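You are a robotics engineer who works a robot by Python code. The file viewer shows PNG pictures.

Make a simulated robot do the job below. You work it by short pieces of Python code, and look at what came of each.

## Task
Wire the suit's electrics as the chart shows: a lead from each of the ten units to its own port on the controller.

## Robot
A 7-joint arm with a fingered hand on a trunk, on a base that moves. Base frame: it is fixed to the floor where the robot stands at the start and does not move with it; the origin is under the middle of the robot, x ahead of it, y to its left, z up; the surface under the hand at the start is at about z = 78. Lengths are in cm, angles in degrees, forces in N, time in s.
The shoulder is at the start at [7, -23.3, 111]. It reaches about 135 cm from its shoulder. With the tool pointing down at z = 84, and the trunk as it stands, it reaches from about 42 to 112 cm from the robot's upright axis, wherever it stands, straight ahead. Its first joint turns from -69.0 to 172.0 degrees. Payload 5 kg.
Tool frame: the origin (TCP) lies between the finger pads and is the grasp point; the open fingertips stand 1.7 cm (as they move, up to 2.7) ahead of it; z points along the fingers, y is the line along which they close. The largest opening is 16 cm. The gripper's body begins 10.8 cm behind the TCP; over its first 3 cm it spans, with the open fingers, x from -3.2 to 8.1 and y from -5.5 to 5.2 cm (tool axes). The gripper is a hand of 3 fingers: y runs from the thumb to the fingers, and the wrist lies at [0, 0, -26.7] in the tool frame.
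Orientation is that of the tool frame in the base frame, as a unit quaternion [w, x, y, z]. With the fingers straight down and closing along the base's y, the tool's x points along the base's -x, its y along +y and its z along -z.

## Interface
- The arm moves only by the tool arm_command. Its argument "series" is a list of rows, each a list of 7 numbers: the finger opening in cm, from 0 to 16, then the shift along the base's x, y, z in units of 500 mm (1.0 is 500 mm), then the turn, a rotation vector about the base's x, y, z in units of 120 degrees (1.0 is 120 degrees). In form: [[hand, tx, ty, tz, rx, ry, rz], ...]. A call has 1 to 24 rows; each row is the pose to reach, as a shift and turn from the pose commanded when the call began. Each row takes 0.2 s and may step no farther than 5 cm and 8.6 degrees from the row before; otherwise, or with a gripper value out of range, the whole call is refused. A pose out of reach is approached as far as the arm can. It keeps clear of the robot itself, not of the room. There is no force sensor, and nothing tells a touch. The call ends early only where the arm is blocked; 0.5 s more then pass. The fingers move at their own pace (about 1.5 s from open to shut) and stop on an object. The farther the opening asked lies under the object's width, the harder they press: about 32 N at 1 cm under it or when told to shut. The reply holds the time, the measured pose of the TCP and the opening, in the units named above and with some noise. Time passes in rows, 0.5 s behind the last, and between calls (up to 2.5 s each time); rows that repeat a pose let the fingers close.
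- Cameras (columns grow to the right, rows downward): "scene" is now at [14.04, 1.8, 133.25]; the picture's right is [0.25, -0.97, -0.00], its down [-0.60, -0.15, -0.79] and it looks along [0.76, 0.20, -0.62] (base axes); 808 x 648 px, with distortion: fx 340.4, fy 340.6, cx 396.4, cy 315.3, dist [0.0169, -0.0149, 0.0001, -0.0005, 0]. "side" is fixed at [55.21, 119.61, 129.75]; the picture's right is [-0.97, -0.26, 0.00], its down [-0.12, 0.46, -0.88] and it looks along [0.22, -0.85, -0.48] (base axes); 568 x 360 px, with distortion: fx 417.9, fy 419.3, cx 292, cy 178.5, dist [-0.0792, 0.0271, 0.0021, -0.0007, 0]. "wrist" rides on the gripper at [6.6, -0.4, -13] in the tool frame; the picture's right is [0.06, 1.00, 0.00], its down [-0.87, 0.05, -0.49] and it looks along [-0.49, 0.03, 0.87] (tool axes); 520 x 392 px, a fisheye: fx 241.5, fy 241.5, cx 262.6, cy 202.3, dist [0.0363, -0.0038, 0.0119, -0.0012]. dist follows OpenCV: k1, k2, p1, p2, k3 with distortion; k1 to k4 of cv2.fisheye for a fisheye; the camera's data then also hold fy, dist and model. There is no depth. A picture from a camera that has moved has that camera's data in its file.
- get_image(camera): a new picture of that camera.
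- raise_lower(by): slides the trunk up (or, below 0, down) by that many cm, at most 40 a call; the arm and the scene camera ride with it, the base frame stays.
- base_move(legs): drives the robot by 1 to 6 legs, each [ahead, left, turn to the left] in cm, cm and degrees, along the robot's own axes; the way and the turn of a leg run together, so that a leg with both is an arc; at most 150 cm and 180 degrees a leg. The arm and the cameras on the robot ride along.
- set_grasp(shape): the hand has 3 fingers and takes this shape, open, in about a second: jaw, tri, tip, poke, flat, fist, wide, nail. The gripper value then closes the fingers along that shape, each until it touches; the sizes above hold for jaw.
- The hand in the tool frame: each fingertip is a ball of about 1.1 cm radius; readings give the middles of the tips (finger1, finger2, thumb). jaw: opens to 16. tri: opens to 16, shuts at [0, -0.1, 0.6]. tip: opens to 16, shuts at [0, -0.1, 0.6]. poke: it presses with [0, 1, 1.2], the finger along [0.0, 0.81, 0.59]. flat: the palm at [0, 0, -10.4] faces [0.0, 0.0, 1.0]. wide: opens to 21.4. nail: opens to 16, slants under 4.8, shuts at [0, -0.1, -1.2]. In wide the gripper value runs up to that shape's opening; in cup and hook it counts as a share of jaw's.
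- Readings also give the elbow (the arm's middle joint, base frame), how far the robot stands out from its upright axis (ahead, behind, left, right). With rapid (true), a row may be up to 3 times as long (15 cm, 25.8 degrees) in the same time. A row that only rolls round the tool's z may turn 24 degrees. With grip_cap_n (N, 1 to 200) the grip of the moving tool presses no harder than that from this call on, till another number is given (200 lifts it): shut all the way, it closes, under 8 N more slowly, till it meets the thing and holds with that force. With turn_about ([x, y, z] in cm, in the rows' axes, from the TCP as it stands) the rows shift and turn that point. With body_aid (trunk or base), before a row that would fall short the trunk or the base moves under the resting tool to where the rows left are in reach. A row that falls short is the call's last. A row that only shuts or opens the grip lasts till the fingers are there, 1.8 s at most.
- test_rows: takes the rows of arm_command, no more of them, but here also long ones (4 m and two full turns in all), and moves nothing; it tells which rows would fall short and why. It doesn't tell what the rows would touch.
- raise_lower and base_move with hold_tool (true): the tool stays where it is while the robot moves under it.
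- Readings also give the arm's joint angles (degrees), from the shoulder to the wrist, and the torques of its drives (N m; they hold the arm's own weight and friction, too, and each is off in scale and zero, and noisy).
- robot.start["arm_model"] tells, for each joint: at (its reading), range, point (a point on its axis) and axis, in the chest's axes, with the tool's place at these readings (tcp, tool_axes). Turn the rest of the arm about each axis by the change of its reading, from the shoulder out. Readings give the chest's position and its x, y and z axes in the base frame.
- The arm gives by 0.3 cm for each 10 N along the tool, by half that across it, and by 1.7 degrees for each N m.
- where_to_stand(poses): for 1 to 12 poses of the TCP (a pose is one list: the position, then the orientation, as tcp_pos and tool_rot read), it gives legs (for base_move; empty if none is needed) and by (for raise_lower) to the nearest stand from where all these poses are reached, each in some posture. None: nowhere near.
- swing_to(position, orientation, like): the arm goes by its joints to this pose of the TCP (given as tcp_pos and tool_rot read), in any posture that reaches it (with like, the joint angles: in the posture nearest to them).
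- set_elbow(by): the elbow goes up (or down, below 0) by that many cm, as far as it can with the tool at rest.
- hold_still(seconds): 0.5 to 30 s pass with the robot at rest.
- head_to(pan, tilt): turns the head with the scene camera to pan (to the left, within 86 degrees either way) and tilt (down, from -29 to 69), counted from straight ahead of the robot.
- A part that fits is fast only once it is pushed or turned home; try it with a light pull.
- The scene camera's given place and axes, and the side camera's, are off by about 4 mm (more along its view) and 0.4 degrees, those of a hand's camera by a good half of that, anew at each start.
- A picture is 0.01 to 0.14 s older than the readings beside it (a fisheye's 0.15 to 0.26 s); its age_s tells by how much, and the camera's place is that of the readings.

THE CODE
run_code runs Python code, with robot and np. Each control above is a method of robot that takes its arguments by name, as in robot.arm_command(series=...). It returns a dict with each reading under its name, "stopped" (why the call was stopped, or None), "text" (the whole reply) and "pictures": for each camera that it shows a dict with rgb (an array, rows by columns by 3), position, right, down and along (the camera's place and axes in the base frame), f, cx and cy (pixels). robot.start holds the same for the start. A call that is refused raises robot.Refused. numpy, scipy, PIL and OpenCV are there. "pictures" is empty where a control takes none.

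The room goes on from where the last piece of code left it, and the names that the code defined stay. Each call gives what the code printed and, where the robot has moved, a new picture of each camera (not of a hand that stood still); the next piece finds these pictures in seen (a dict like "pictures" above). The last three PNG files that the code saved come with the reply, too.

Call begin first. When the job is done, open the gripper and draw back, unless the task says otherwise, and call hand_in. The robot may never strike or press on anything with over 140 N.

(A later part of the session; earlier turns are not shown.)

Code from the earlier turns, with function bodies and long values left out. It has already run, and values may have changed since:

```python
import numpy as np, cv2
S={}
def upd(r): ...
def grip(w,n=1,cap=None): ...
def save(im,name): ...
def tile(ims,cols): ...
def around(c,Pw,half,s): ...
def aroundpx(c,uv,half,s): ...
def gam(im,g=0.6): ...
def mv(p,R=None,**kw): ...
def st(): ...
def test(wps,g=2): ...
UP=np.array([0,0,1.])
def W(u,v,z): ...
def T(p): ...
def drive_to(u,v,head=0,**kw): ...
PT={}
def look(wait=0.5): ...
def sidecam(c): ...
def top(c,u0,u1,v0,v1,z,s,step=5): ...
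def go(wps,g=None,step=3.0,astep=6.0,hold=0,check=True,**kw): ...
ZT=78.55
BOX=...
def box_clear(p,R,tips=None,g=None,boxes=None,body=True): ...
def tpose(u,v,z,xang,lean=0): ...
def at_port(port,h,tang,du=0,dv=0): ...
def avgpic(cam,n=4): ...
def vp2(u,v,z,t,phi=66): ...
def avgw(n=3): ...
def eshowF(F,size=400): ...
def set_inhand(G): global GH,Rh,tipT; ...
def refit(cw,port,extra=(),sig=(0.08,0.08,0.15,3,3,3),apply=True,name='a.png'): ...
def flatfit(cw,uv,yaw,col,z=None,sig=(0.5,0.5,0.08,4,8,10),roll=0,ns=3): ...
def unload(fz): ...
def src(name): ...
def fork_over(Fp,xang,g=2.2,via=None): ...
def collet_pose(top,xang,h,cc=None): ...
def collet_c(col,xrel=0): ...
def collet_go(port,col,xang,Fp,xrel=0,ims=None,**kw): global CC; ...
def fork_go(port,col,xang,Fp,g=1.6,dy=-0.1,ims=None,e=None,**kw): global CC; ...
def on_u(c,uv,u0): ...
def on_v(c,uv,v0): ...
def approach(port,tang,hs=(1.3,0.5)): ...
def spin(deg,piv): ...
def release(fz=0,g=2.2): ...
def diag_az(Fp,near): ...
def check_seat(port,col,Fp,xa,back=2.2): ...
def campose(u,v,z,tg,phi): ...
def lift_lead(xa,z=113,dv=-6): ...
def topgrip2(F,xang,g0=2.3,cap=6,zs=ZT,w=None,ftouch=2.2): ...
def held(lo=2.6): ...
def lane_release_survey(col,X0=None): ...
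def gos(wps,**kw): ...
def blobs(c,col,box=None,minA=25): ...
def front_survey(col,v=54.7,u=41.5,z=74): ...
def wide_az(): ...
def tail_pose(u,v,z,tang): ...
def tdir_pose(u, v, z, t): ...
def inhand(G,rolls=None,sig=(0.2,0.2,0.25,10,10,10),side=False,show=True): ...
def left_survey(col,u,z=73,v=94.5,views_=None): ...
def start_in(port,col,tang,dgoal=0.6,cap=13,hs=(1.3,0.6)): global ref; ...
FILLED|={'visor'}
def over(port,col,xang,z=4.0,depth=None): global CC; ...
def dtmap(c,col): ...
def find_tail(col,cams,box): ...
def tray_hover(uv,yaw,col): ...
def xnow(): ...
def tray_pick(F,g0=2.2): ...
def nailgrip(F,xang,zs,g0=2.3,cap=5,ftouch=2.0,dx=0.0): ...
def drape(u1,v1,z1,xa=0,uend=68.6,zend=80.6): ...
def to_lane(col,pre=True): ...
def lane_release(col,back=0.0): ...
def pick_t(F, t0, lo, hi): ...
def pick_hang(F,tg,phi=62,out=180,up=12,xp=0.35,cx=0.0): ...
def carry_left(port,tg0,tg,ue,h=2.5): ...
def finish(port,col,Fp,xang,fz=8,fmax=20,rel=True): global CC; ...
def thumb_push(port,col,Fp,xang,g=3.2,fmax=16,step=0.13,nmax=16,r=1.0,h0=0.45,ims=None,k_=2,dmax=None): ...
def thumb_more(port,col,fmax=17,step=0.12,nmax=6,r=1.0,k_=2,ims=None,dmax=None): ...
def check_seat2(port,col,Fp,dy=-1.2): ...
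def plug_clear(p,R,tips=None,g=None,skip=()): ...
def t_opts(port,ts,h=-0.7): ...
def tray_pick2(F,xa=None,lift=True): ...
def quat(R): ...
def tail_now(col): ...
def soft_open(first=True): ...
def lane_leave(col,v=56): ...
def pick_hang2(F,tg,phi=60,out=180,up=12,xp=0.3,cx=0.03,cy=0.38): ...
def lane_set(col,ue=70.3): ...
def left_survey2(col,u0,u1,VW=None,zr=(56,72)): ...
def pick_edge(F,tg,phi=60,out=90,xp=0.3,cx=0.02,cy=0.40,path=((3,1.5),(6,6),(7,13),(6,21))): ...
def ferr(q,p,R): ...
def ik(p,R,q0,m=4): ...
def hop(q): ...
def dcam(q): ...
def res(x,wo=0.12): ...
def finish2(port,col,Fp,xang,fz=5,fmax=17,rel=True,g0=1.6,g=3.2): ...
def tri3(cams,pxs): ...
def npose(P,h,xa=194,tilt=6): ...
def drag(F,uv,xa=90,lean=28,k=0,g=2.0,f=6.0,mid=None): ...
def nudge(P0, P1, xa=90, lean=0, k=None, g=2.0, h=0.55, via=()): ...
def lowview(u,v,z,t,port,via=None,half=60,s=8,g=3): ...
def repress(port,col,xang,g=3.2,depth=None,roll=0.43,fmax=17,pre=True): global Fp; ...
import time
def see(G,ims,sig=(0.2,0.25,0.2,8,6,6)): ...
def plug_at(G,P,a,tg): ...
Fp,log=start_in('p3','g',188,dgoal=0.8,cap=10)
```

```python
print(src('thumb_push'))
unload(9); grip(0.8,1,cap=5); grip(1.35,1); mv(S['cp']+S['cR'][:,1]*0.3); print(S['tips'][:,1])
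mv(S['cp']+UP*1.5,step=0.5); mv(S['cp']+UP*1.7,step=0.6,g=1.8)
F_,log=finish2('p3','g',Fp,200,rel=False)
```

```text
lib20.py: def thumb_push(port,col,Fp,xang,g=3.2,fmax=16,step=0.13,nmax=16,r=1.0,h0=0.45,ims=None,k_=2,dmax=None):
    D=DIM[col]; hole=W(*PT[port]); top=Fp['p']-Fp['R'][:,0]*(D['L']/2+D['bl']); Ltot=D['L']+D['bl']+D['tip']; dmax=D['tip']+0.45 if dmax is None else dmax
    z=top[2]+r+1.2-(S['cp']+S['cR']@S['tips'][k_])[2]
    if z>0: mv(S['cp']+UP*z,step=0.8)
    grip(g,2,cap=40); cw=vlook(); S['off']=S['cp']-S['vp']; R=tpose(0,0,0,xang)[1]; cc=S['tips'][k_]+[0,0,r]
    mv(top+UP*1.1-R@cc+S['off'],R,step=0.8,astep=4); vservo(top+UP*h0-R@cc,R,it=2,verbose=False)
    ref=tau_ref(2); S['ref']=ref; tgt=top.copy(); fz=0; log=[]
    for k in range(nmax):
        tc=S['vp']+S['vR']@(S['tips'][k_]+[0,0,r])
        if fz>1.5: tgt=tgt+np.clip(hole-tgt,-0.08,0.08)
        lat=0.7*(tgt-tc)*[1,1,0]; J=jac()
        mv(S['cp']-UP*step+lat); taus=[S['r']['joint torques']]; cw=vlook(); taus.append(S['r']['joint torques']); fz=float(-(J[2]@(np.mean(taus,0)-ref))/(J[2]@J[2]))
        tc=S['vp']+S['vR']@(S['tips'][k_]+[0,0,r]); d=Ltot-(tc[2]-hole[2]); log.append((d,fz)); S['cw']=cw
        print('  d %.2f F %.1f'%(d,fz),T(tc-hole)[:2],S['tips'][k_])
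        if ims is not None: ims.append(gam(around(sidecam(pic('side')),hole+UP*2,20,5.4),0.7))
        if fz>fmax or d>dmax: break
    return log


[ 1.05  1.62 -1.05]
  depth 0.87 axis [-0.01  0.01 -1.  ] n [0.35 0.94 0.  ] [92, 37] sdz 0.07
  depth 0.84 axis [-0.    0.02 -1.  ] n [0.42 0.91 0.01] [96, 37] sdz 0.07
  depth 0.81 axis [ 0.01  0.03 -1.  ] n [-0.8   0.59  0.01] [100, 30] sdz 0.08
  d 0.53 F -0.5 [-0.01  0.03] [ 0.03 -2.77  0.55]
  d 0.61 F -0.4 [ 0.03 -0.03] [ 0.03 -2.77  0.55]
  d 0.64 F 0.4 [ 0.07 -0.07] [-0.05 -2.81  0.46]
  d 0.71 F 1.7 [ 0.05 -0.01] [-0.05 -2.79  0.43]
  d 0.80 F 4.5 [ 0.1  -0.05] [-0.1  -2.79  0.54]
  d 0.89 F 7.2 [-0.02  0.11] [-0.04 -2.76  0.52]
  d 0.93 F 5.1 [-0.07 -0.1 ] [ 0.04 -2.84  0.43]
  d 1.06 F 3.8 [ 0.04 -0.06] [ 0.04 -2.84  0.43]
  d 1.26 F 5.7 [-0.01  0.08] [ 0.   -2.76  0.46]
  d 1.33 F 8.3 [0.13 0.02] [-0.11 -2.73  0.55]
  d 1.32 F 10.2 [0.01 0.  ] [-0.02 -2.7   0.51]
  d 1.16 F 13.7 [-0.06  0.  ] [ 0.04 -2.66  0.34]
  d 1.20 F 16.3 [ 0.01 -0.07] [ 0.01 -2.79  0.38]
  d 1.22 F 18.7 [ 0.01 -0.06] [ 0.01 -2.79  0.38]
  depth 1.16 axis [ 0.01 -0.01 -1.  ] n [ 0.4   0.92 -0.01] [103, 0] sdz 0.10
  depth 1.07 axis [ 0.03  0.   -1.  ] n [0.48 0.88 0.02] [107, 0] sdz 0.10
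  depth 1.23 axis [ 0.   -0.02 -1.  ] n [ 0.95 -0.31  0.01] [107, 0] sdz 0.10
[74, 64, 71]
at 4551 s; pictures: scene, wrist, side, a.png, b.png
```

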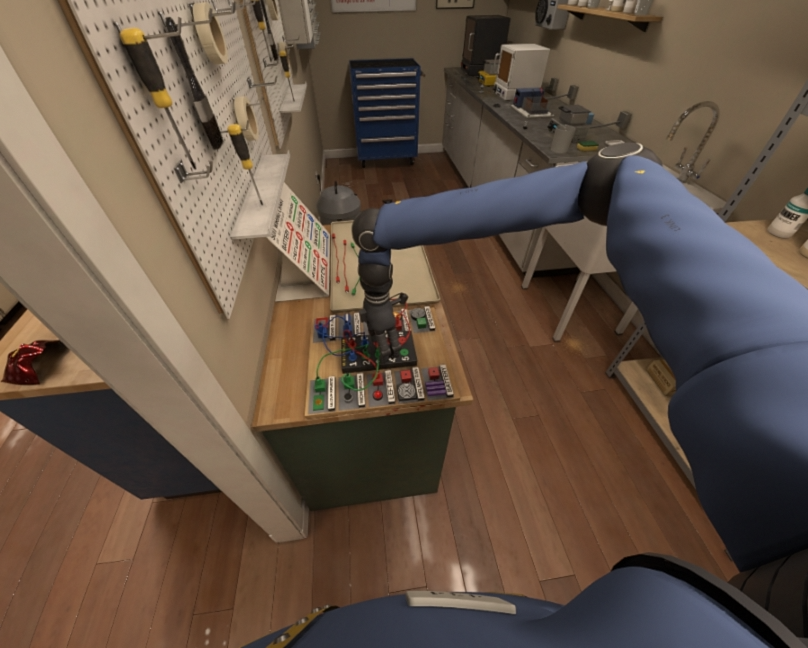

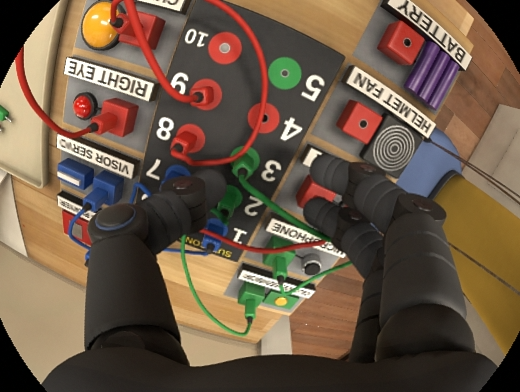

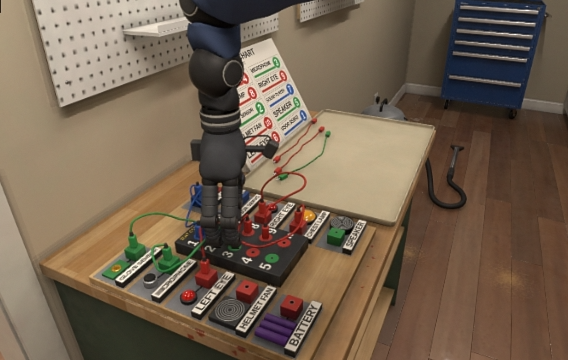

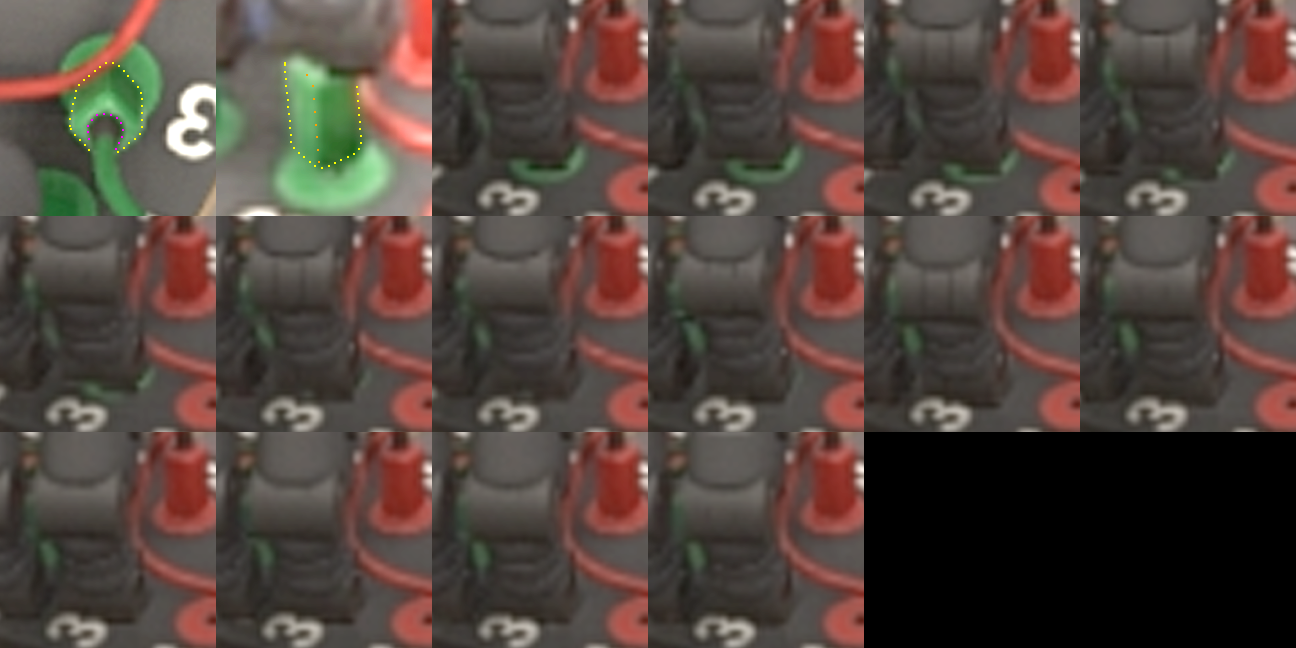

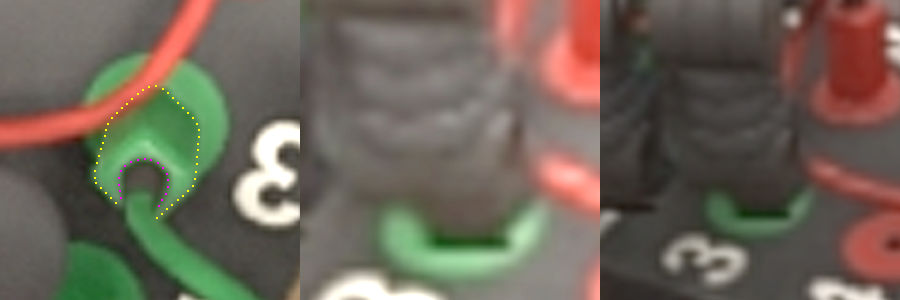

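```python
FILLED.append('p3') if isinstance(FILLED,list) else FILLED.add('p3')
mv(S['cp']+UP*6,step=1.0); mv(S['cp']+UP*7,step=1.5,g=3)
cd=sidecam(avgpic('side',2)[0]); save(gam(around(cd,W(68,76,84),75,6),0.7),'b.png')
cw=lowview(54.8,78.2,84.0,160,'p3',via=[vp2(61,77,103,165,50)],half=75,s=6)
```

```text
1.01 {'p3': 2.38, 'p9': 3.7, 'p8': 4.1}
at 4563 s; pictures: scene, wrist, side, b.png, a.png
```

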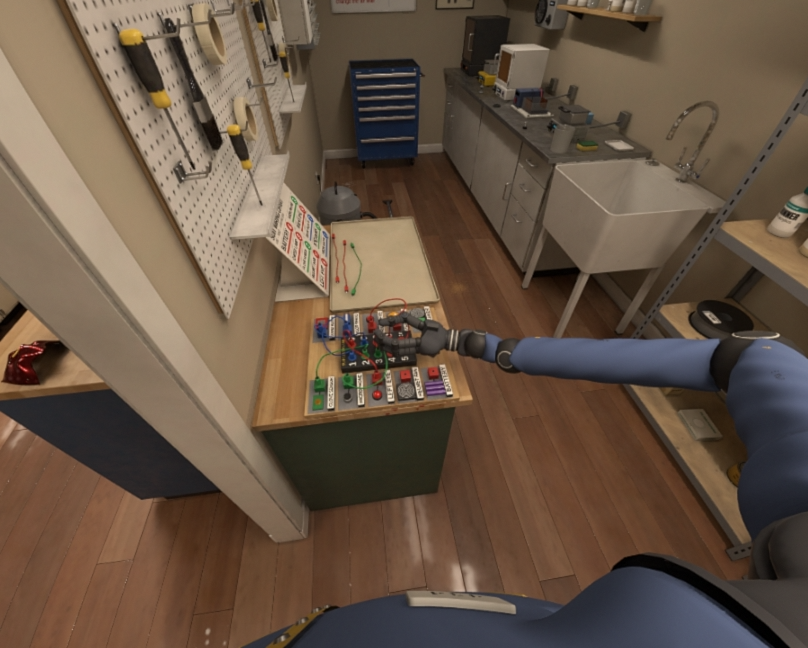

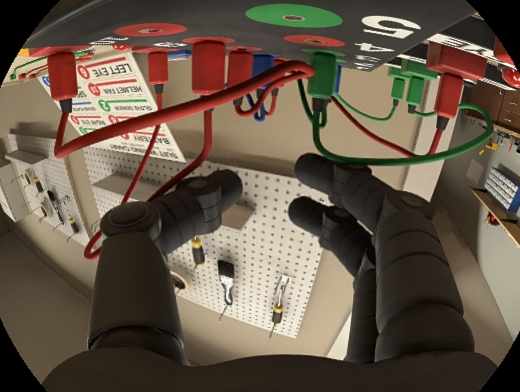

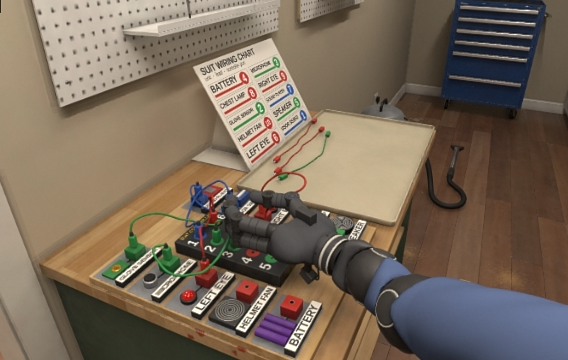

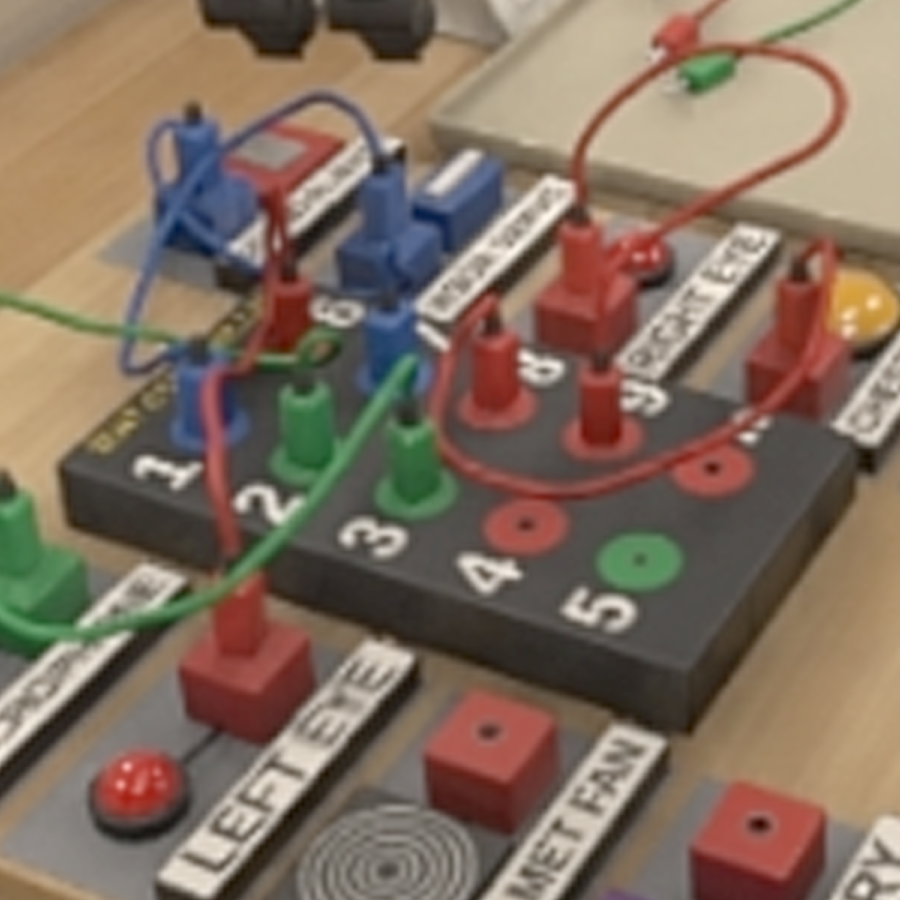

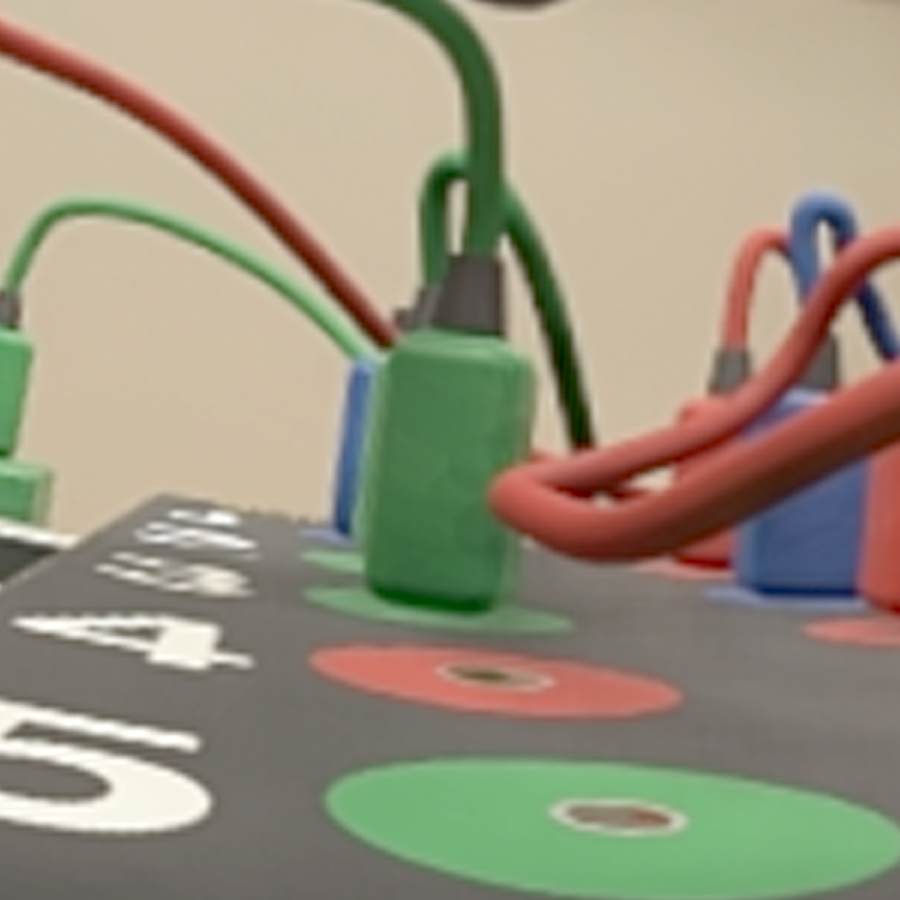

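```python
print(FILLED,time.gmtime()[3:5])
save(tile([gam(around(cw,W(*PT[n])+UP*1.3,32,6),0.6)[::-1,::-1] for n in ('leye','mic','glove','p9','reye','chest')],3),'a.png')
gos([campose(54.8,78.2,91,160,6),vp2(58,77,103,165,50),tpose(62,72,107,140)],step=2,astep=4,g=3); st()
```

```text
{'reye', 'p7', 'p9', 'sound', 'leye', 'p2', 'glove', 'p1', 'visor', 'chest', 'p6', 'mic', 'p8', 'p3'} (10, 9)
t 4569.4 p [ 73.    60.75 107.06] err [-0.03 -0.03  0.06] [0.15 0.06 0.06] q [ 106.8   26.3 -112.2   95.2  -74.3   13.5   17.8] g 3.03
at 4569 s; pictures: scene, wrist, side, a.png
```

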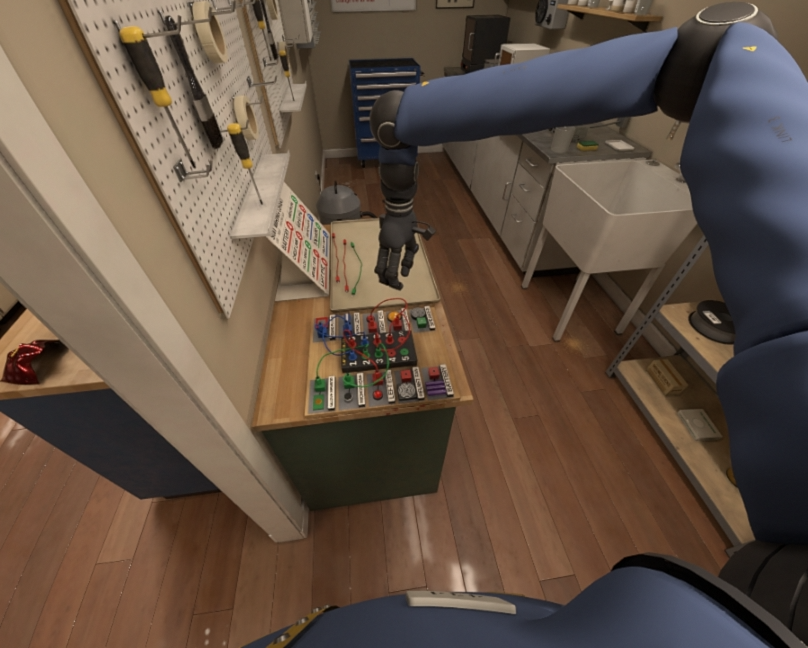

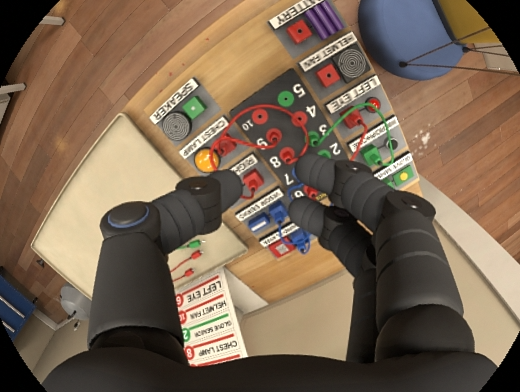

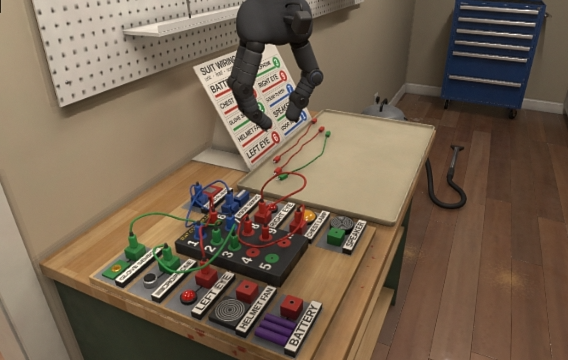

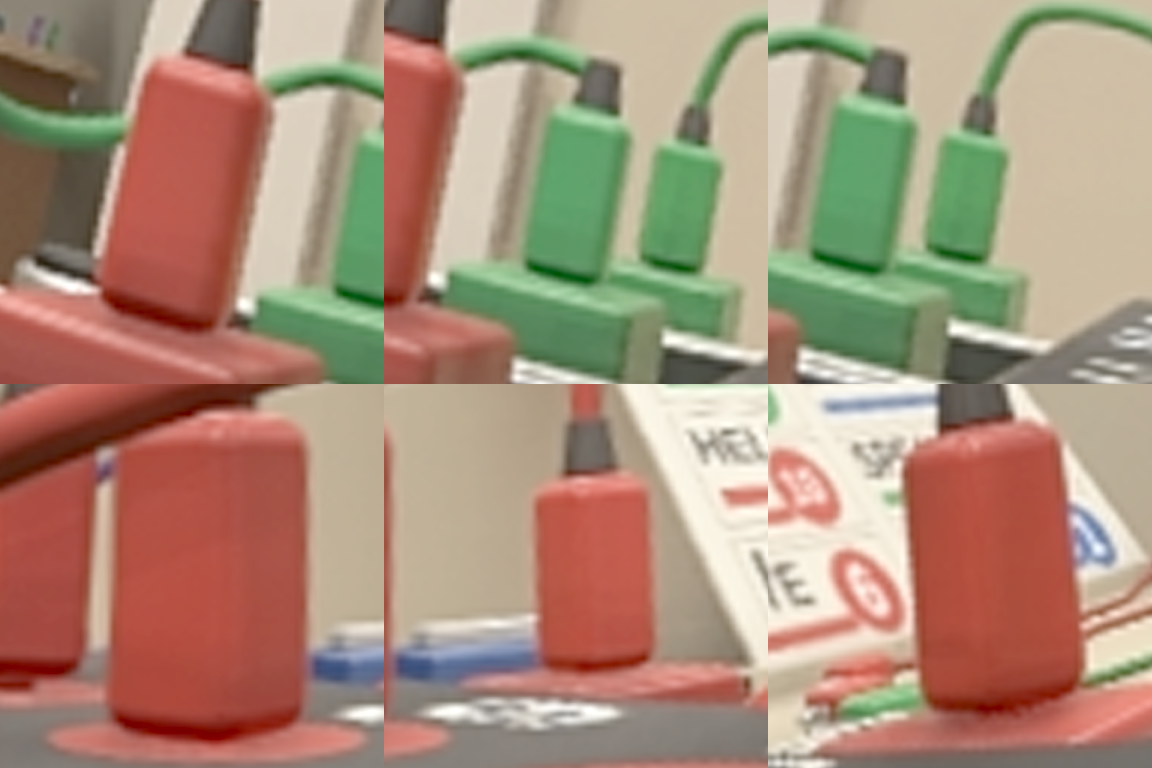

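```python
drive_to(70,137,-90,hold_tool=True); S['off']=np.zeros(3)
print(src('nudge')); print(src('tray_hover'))
gos([tpose(64,52,104,110),tpose(70,44,92,90)],step=2,astep=4,g=6); cw=avgw(2); st()
save(tile([gam(around(cw,W(76,39,78.6),90,5),0.7)],1),'a.png')
```

```text
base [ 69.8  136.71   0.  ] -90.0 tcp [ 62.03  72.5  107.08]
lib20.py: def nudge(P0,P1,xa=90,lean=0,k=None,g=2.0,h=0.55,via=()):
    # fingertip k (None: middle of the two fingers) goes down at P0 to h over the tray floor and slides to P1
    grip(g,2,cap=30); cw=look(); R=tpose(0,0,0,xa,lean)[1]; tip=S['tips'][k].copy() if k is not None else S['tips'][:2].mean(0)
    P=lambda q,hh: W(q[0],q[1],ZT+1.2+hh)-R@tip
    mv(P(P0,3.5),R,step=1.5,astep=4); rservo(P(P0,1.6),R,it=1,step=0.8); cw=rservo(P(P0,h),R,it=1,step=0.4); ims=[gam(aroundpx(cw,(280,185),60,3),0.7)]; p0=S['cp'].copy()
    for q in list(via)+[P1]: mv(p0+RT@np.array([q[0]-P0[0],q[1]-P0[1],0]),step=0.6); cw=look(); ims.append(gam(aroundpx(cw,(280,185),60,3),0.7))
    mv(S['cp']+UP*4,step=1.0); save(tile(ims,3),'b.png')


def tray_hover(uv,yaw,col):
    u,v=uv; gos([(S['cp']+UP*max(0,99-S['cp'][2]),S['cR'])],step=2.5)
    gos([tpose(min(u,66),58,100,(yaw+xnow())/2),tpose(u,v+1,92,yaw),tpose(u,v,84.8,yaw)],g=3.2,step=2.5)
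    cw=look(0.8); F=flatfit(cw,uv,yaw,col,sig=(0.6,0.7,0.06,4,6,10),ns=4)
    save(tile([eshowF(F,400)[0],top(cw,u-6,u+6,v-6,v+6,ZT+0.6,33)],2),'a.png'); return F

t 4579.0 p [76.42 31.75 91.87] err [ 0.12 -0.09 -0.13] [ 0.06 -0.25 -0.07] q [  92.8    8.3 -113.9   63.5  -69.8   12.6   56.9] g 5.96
at 4579 s; pictures: scene, wrist, side, a.png
```

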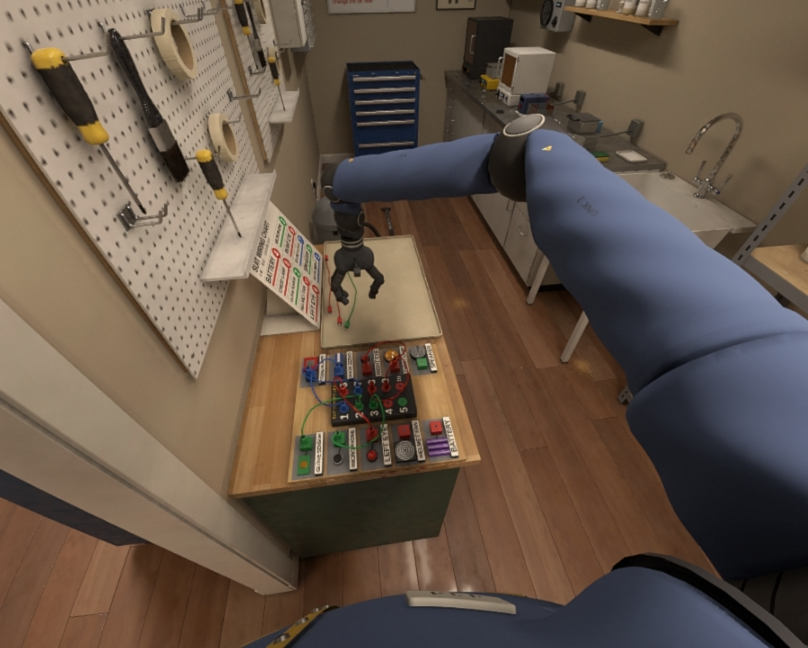

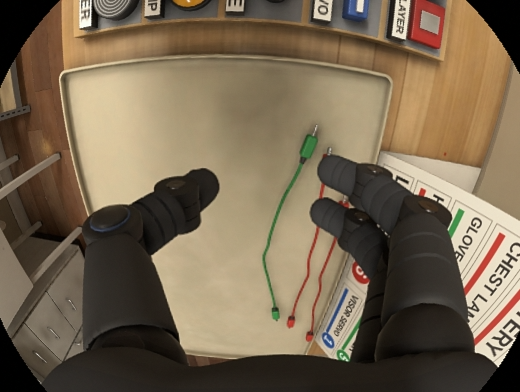

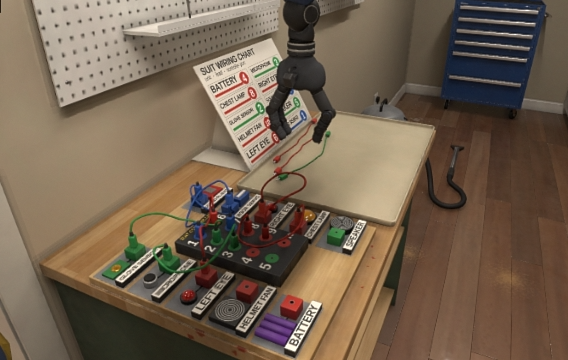

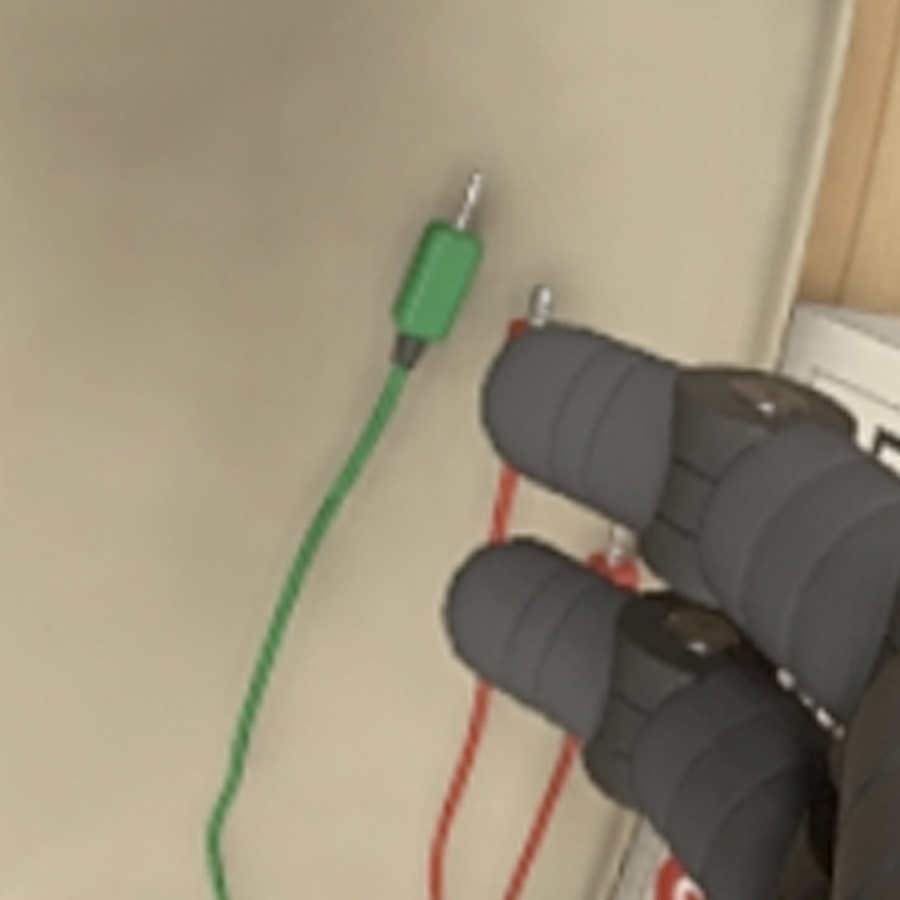

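```python
print(list(BOX))
cw=avgw(2); Fg=flatfit(cw,(75.1,43.5),78,'g',sig=(0.4,0.4,0.06,4,6,10),ns=3); print(T(Fg['p']),Fg['yaw'])
gos([tpose(68,45,92,175),tpose(70,45,90,262)],step=2,astep=6,g=3); cw=look(0.6)
Fr=flatfit(cw,(77.5,41.3),88,'r',sig=(0.4,0.4,0.06,4,6,10),ns=3); print(T(Fr['p']),Fr['yaw']); st()
save(top(cw,68,86,32,50,ZT+0.6,45),'a.png')
```

```text
['table', 'tray', 'board', 'ctl', 'left', 'right', 'wall', 'shelf', 'panel', 'chart', 'shelves', 'jamb']
 flat [74.99 43.31 79.16] yaw 73.6 pitch -4.2 [131] rms 0.21 109.2
[74.99 43.31 79.16] 73.5551773017115
 flat [77.47 41.42 79.17] yaw 90.0 pitch 1.2 [122] rms 0.17 99.3
[77.47 41.42 79.17] 90.02986111850484
t 4587.5 p [76.46 32.82 89.99] err [-0.01 -0.01 -0.01] [-0.25 -0.04  0.09] q [  97.9    6.3 -126.9   68.3  -58.3   19.4 -106.9] g 3.01
at 4587 s; pictures: scene, wrist, side, a.png
```

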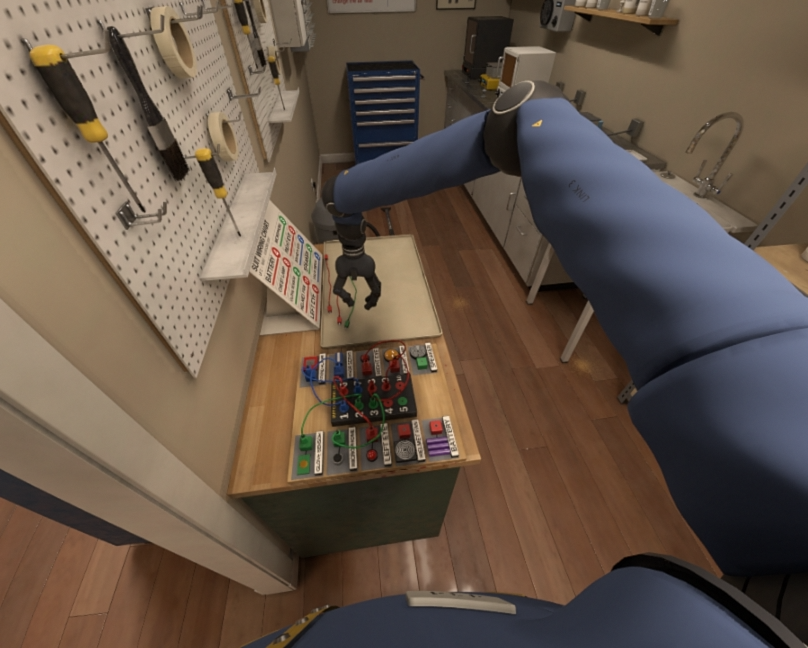

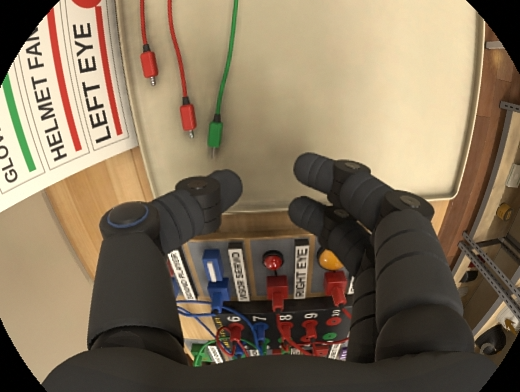

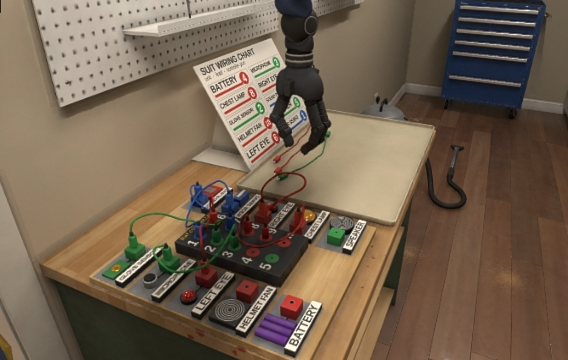

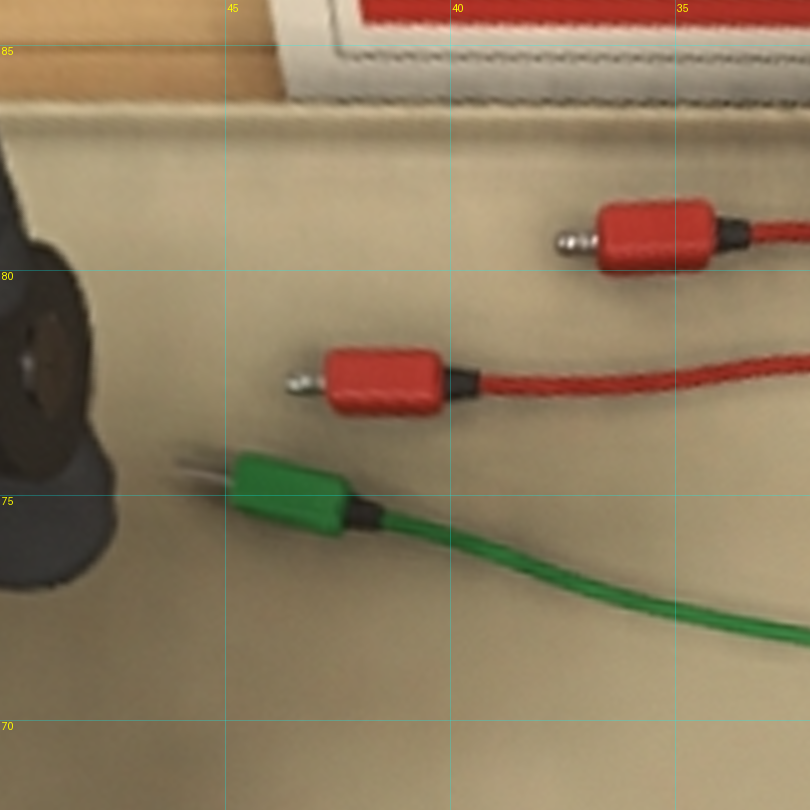

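```python
nudge((77.3,44.9),(71.6,42.2),xa=265,k=2,g=3.0,h=0.45,via=[(76.2,43.9),(74.8,43.2),(73.2,42.7)])
mv(*tpose(69,46,88,262),step=1.5); cw=look(0.6); save(top(cw,66,84,32,50,ZT+0.6,45),'a.png')
```

```text
at 4604 s; pictures: scene, wrist, side, b.png, a.png
```

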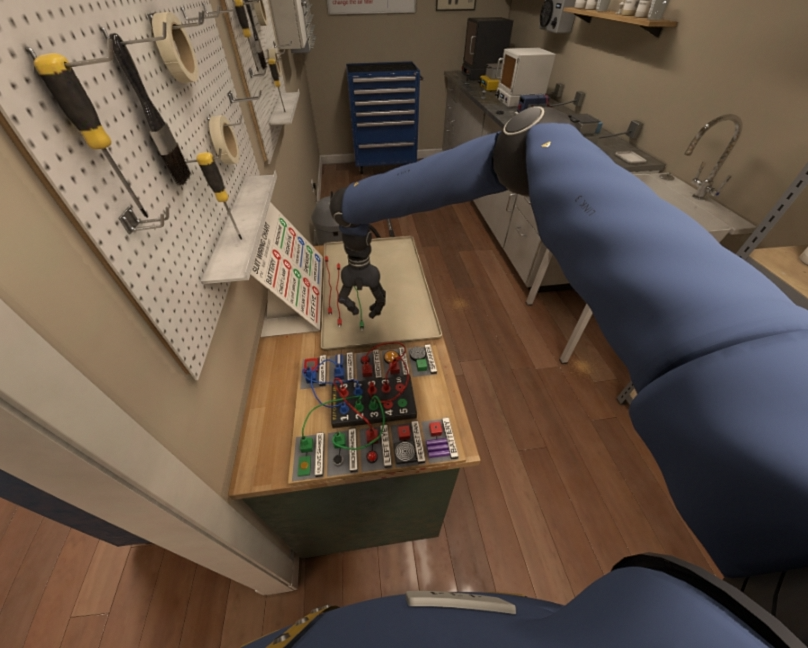

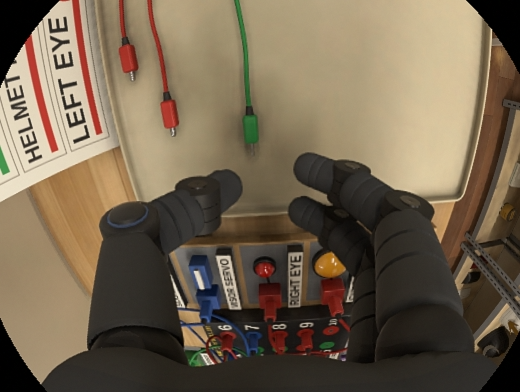

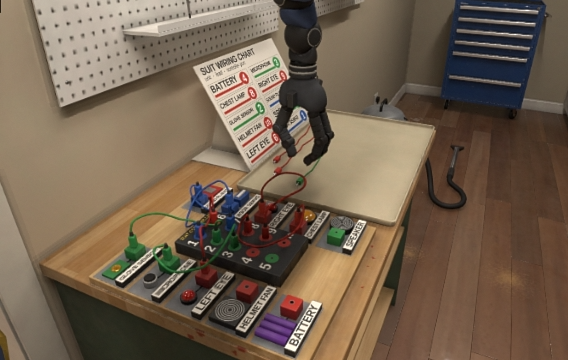

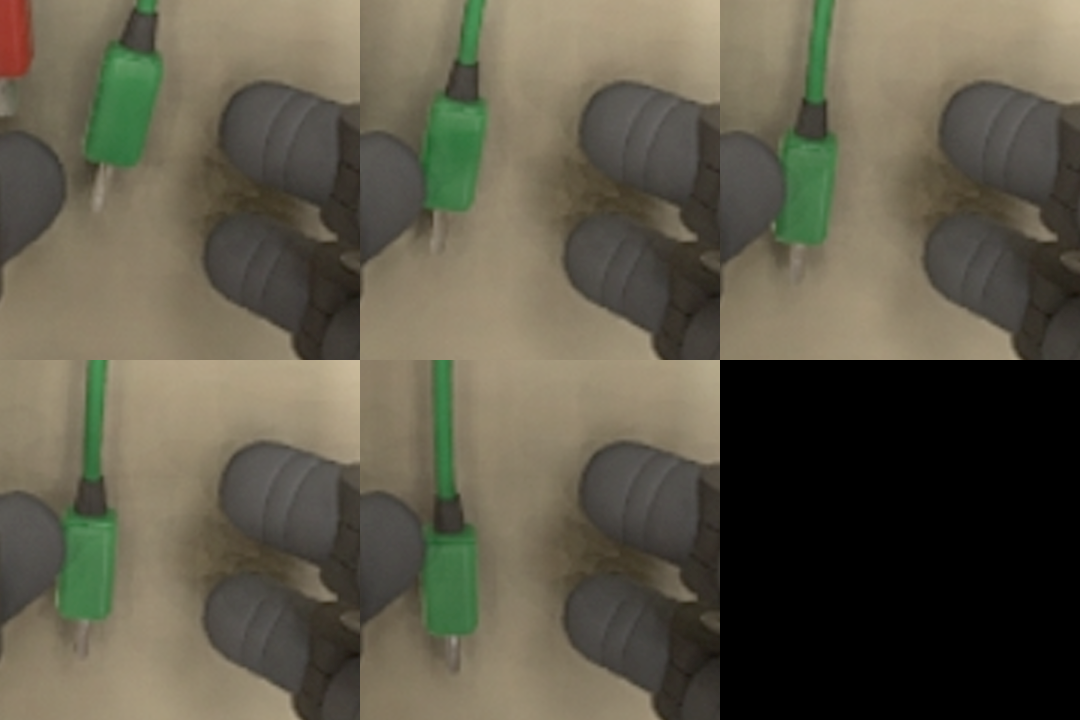

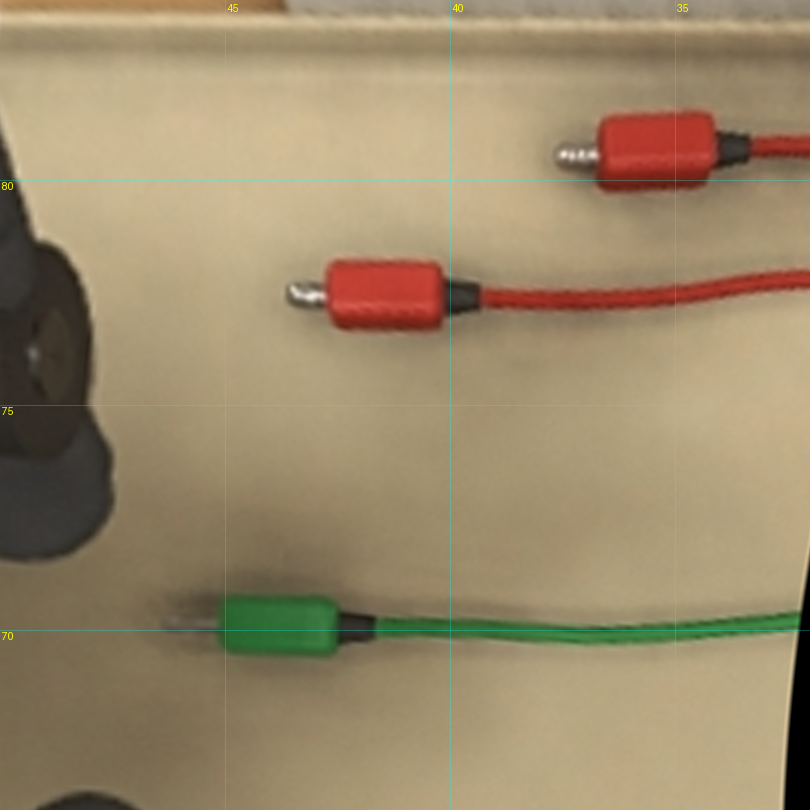

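```python
gos([tpose(69,46,91,175),tpose(74,43,90,90),tpose(77.0,41.4,85.5,90)],step=2,astep=6,g=3.2)
cw=look(0.8); F=flatfit(cw,(77.45,41.42),90,'r',sig=(0.4,0.5,0.06,4,6,10),ns=4)
print(BOX['chart'],box_clear(*tpose(77.45,41.4,ZT+0.1,90),g=4,boxes=('chart','shelf')))
save(tile([eshowF(F,400)[0],top(cw,72,84,35,47,ZT+0.6,33)],2),'a.png')
LW=[tpose(77,39,90,90),tpose(76,35,101,90),tpose(74,35,111,90),tpose(70,36,114,85),tpose(66,38,113.5,80)]; print(test(LW))
```

```text
flat [77.4  41.35 79.15] yaw 89.2 pitch -0.5 [143] rms 0.17 127.6
(83, 103, -1, 43, 78, 106) {'chart': -1.64, 'shelf': 10.44}
every row is in reach
fingertips at the last pose, as now bent (base frame): [[74.2, 27.1, 112.9], [73.2, 24.3, 112.9], [68.7, 27.5, 113.0]]
at 4613 s; pictures: scene, wrist, side, a.png
```

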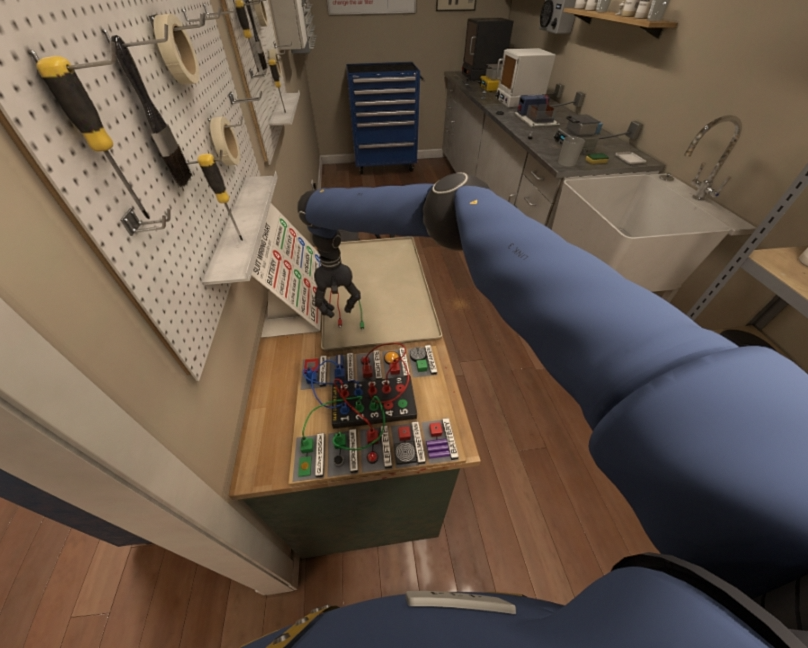

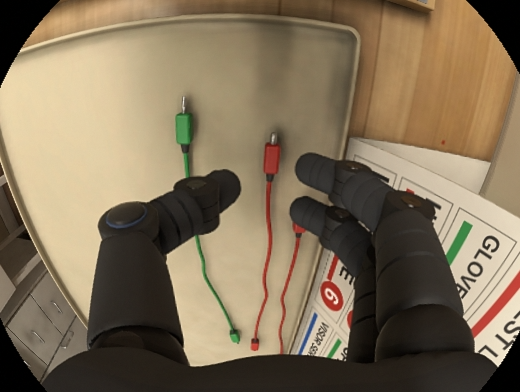

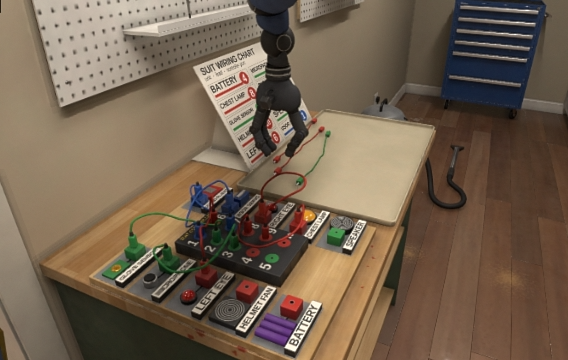

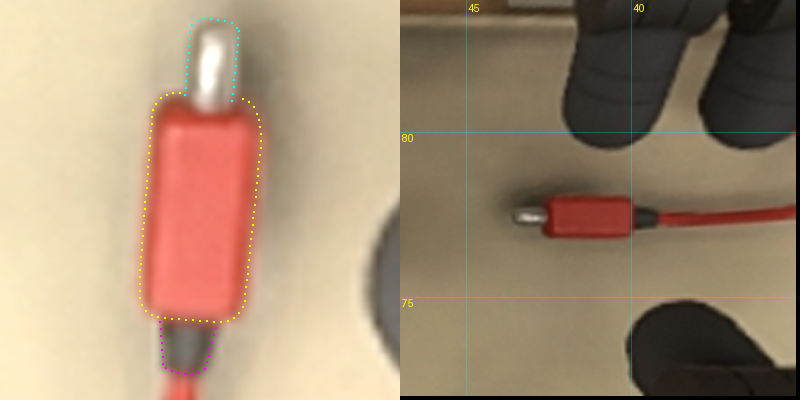

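```python
mv(*tpose(71,41.4,88,90),step=1.5); upd(robot.set_grasp(shape='nail')); grip(2.3,2)
mv(*tpose(77.3,41.4,84,89.2),step=1.5)
cw,ims=nailgrip(F,89.2,ZT)
for wp in LW:
    if not held(): break
    go([wp],step=2.0); cw=look(); ims.append(gam(aroundpx(cw,(271,195),45,4),0.7))
print(S['tips'][:,1],held()); save(tile(ims,4),'b.png')
```

```text
nail k 9 f 4.0 z -0.26 [[1.39, -1.2], [1.37, -1.14], [-1.69, -1.39]] [[1.5, -1.2], [1.5, -1.01], [-1.69, -1.39]]
[ 1.47  1.42 -1.73] True
at 4655 s; pictures: scene, wrist, side, b.png
```

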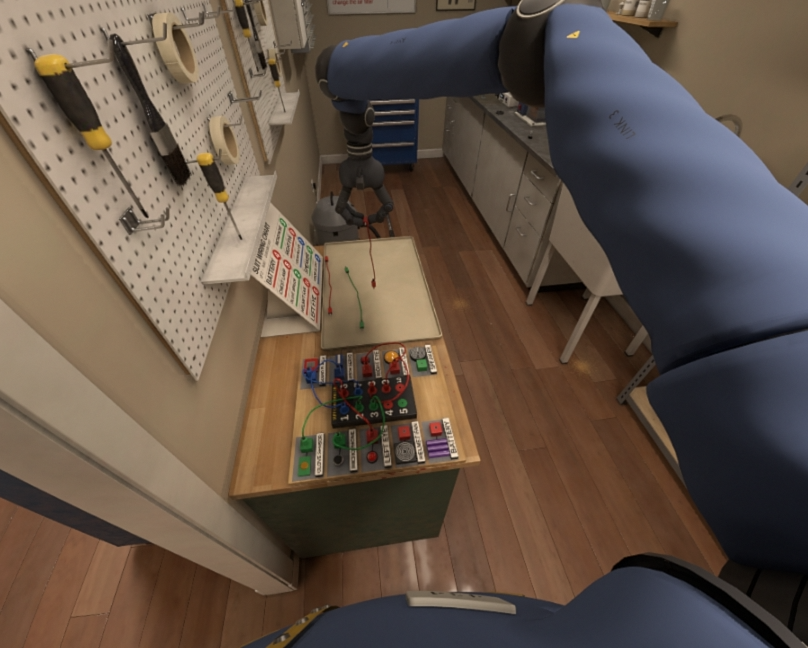

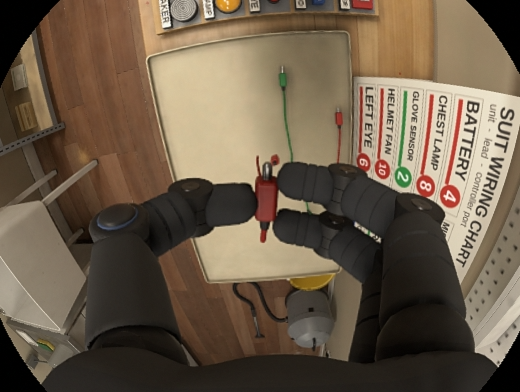

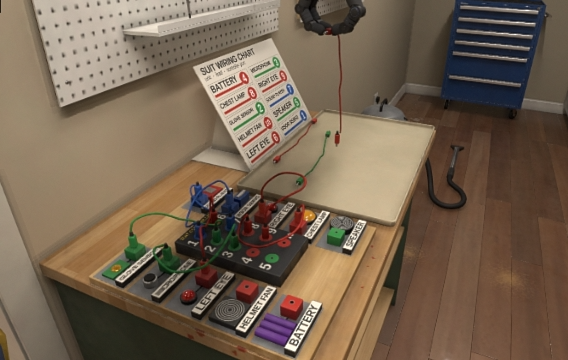

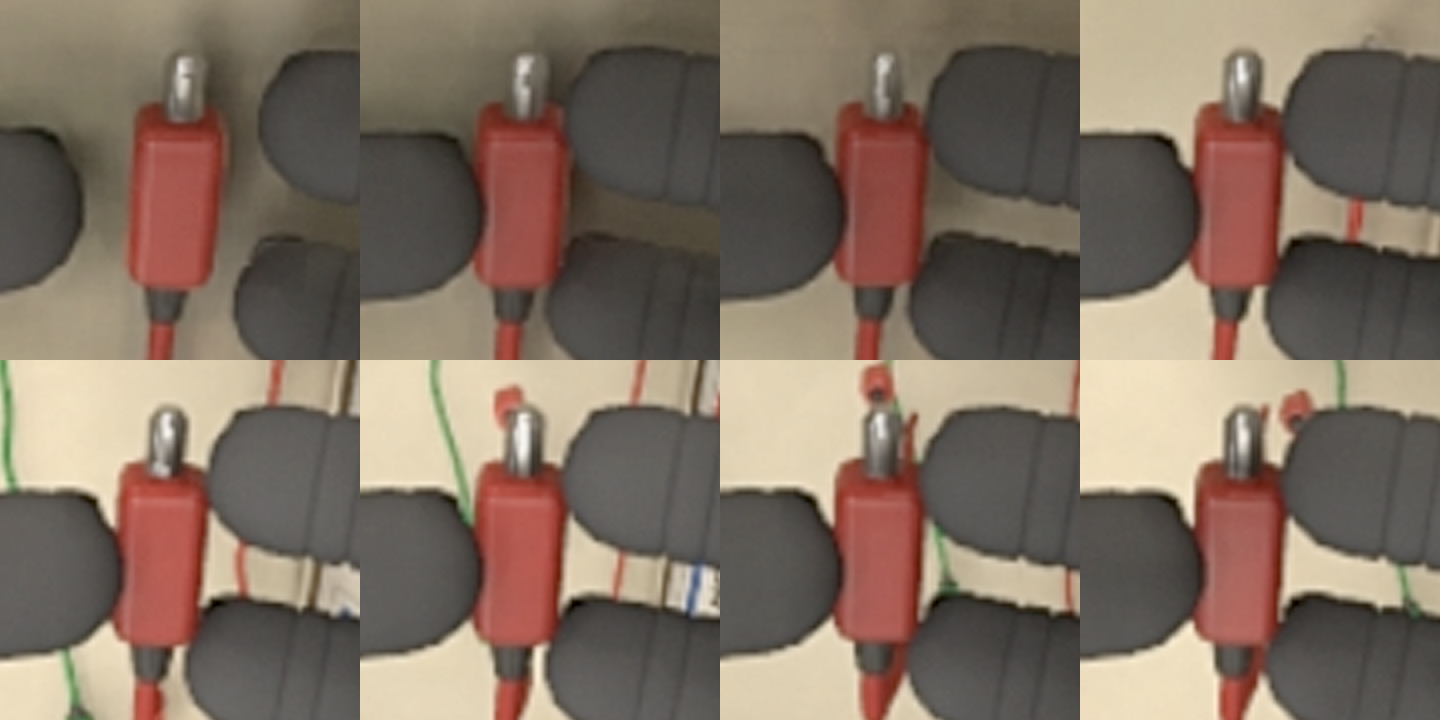

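```python
XL=lane_set('r',70.7); print(held())
```

```text
tail [40.41 53.81 85.33] 0.41836277196357585 0.3899424968947285
[ 1.33  1.39 -1.72]
 tail [41.71 56.73 77.55] 0.42 0.41
True
at 4688 s; pictures: scene, wrist, side, a.png
```

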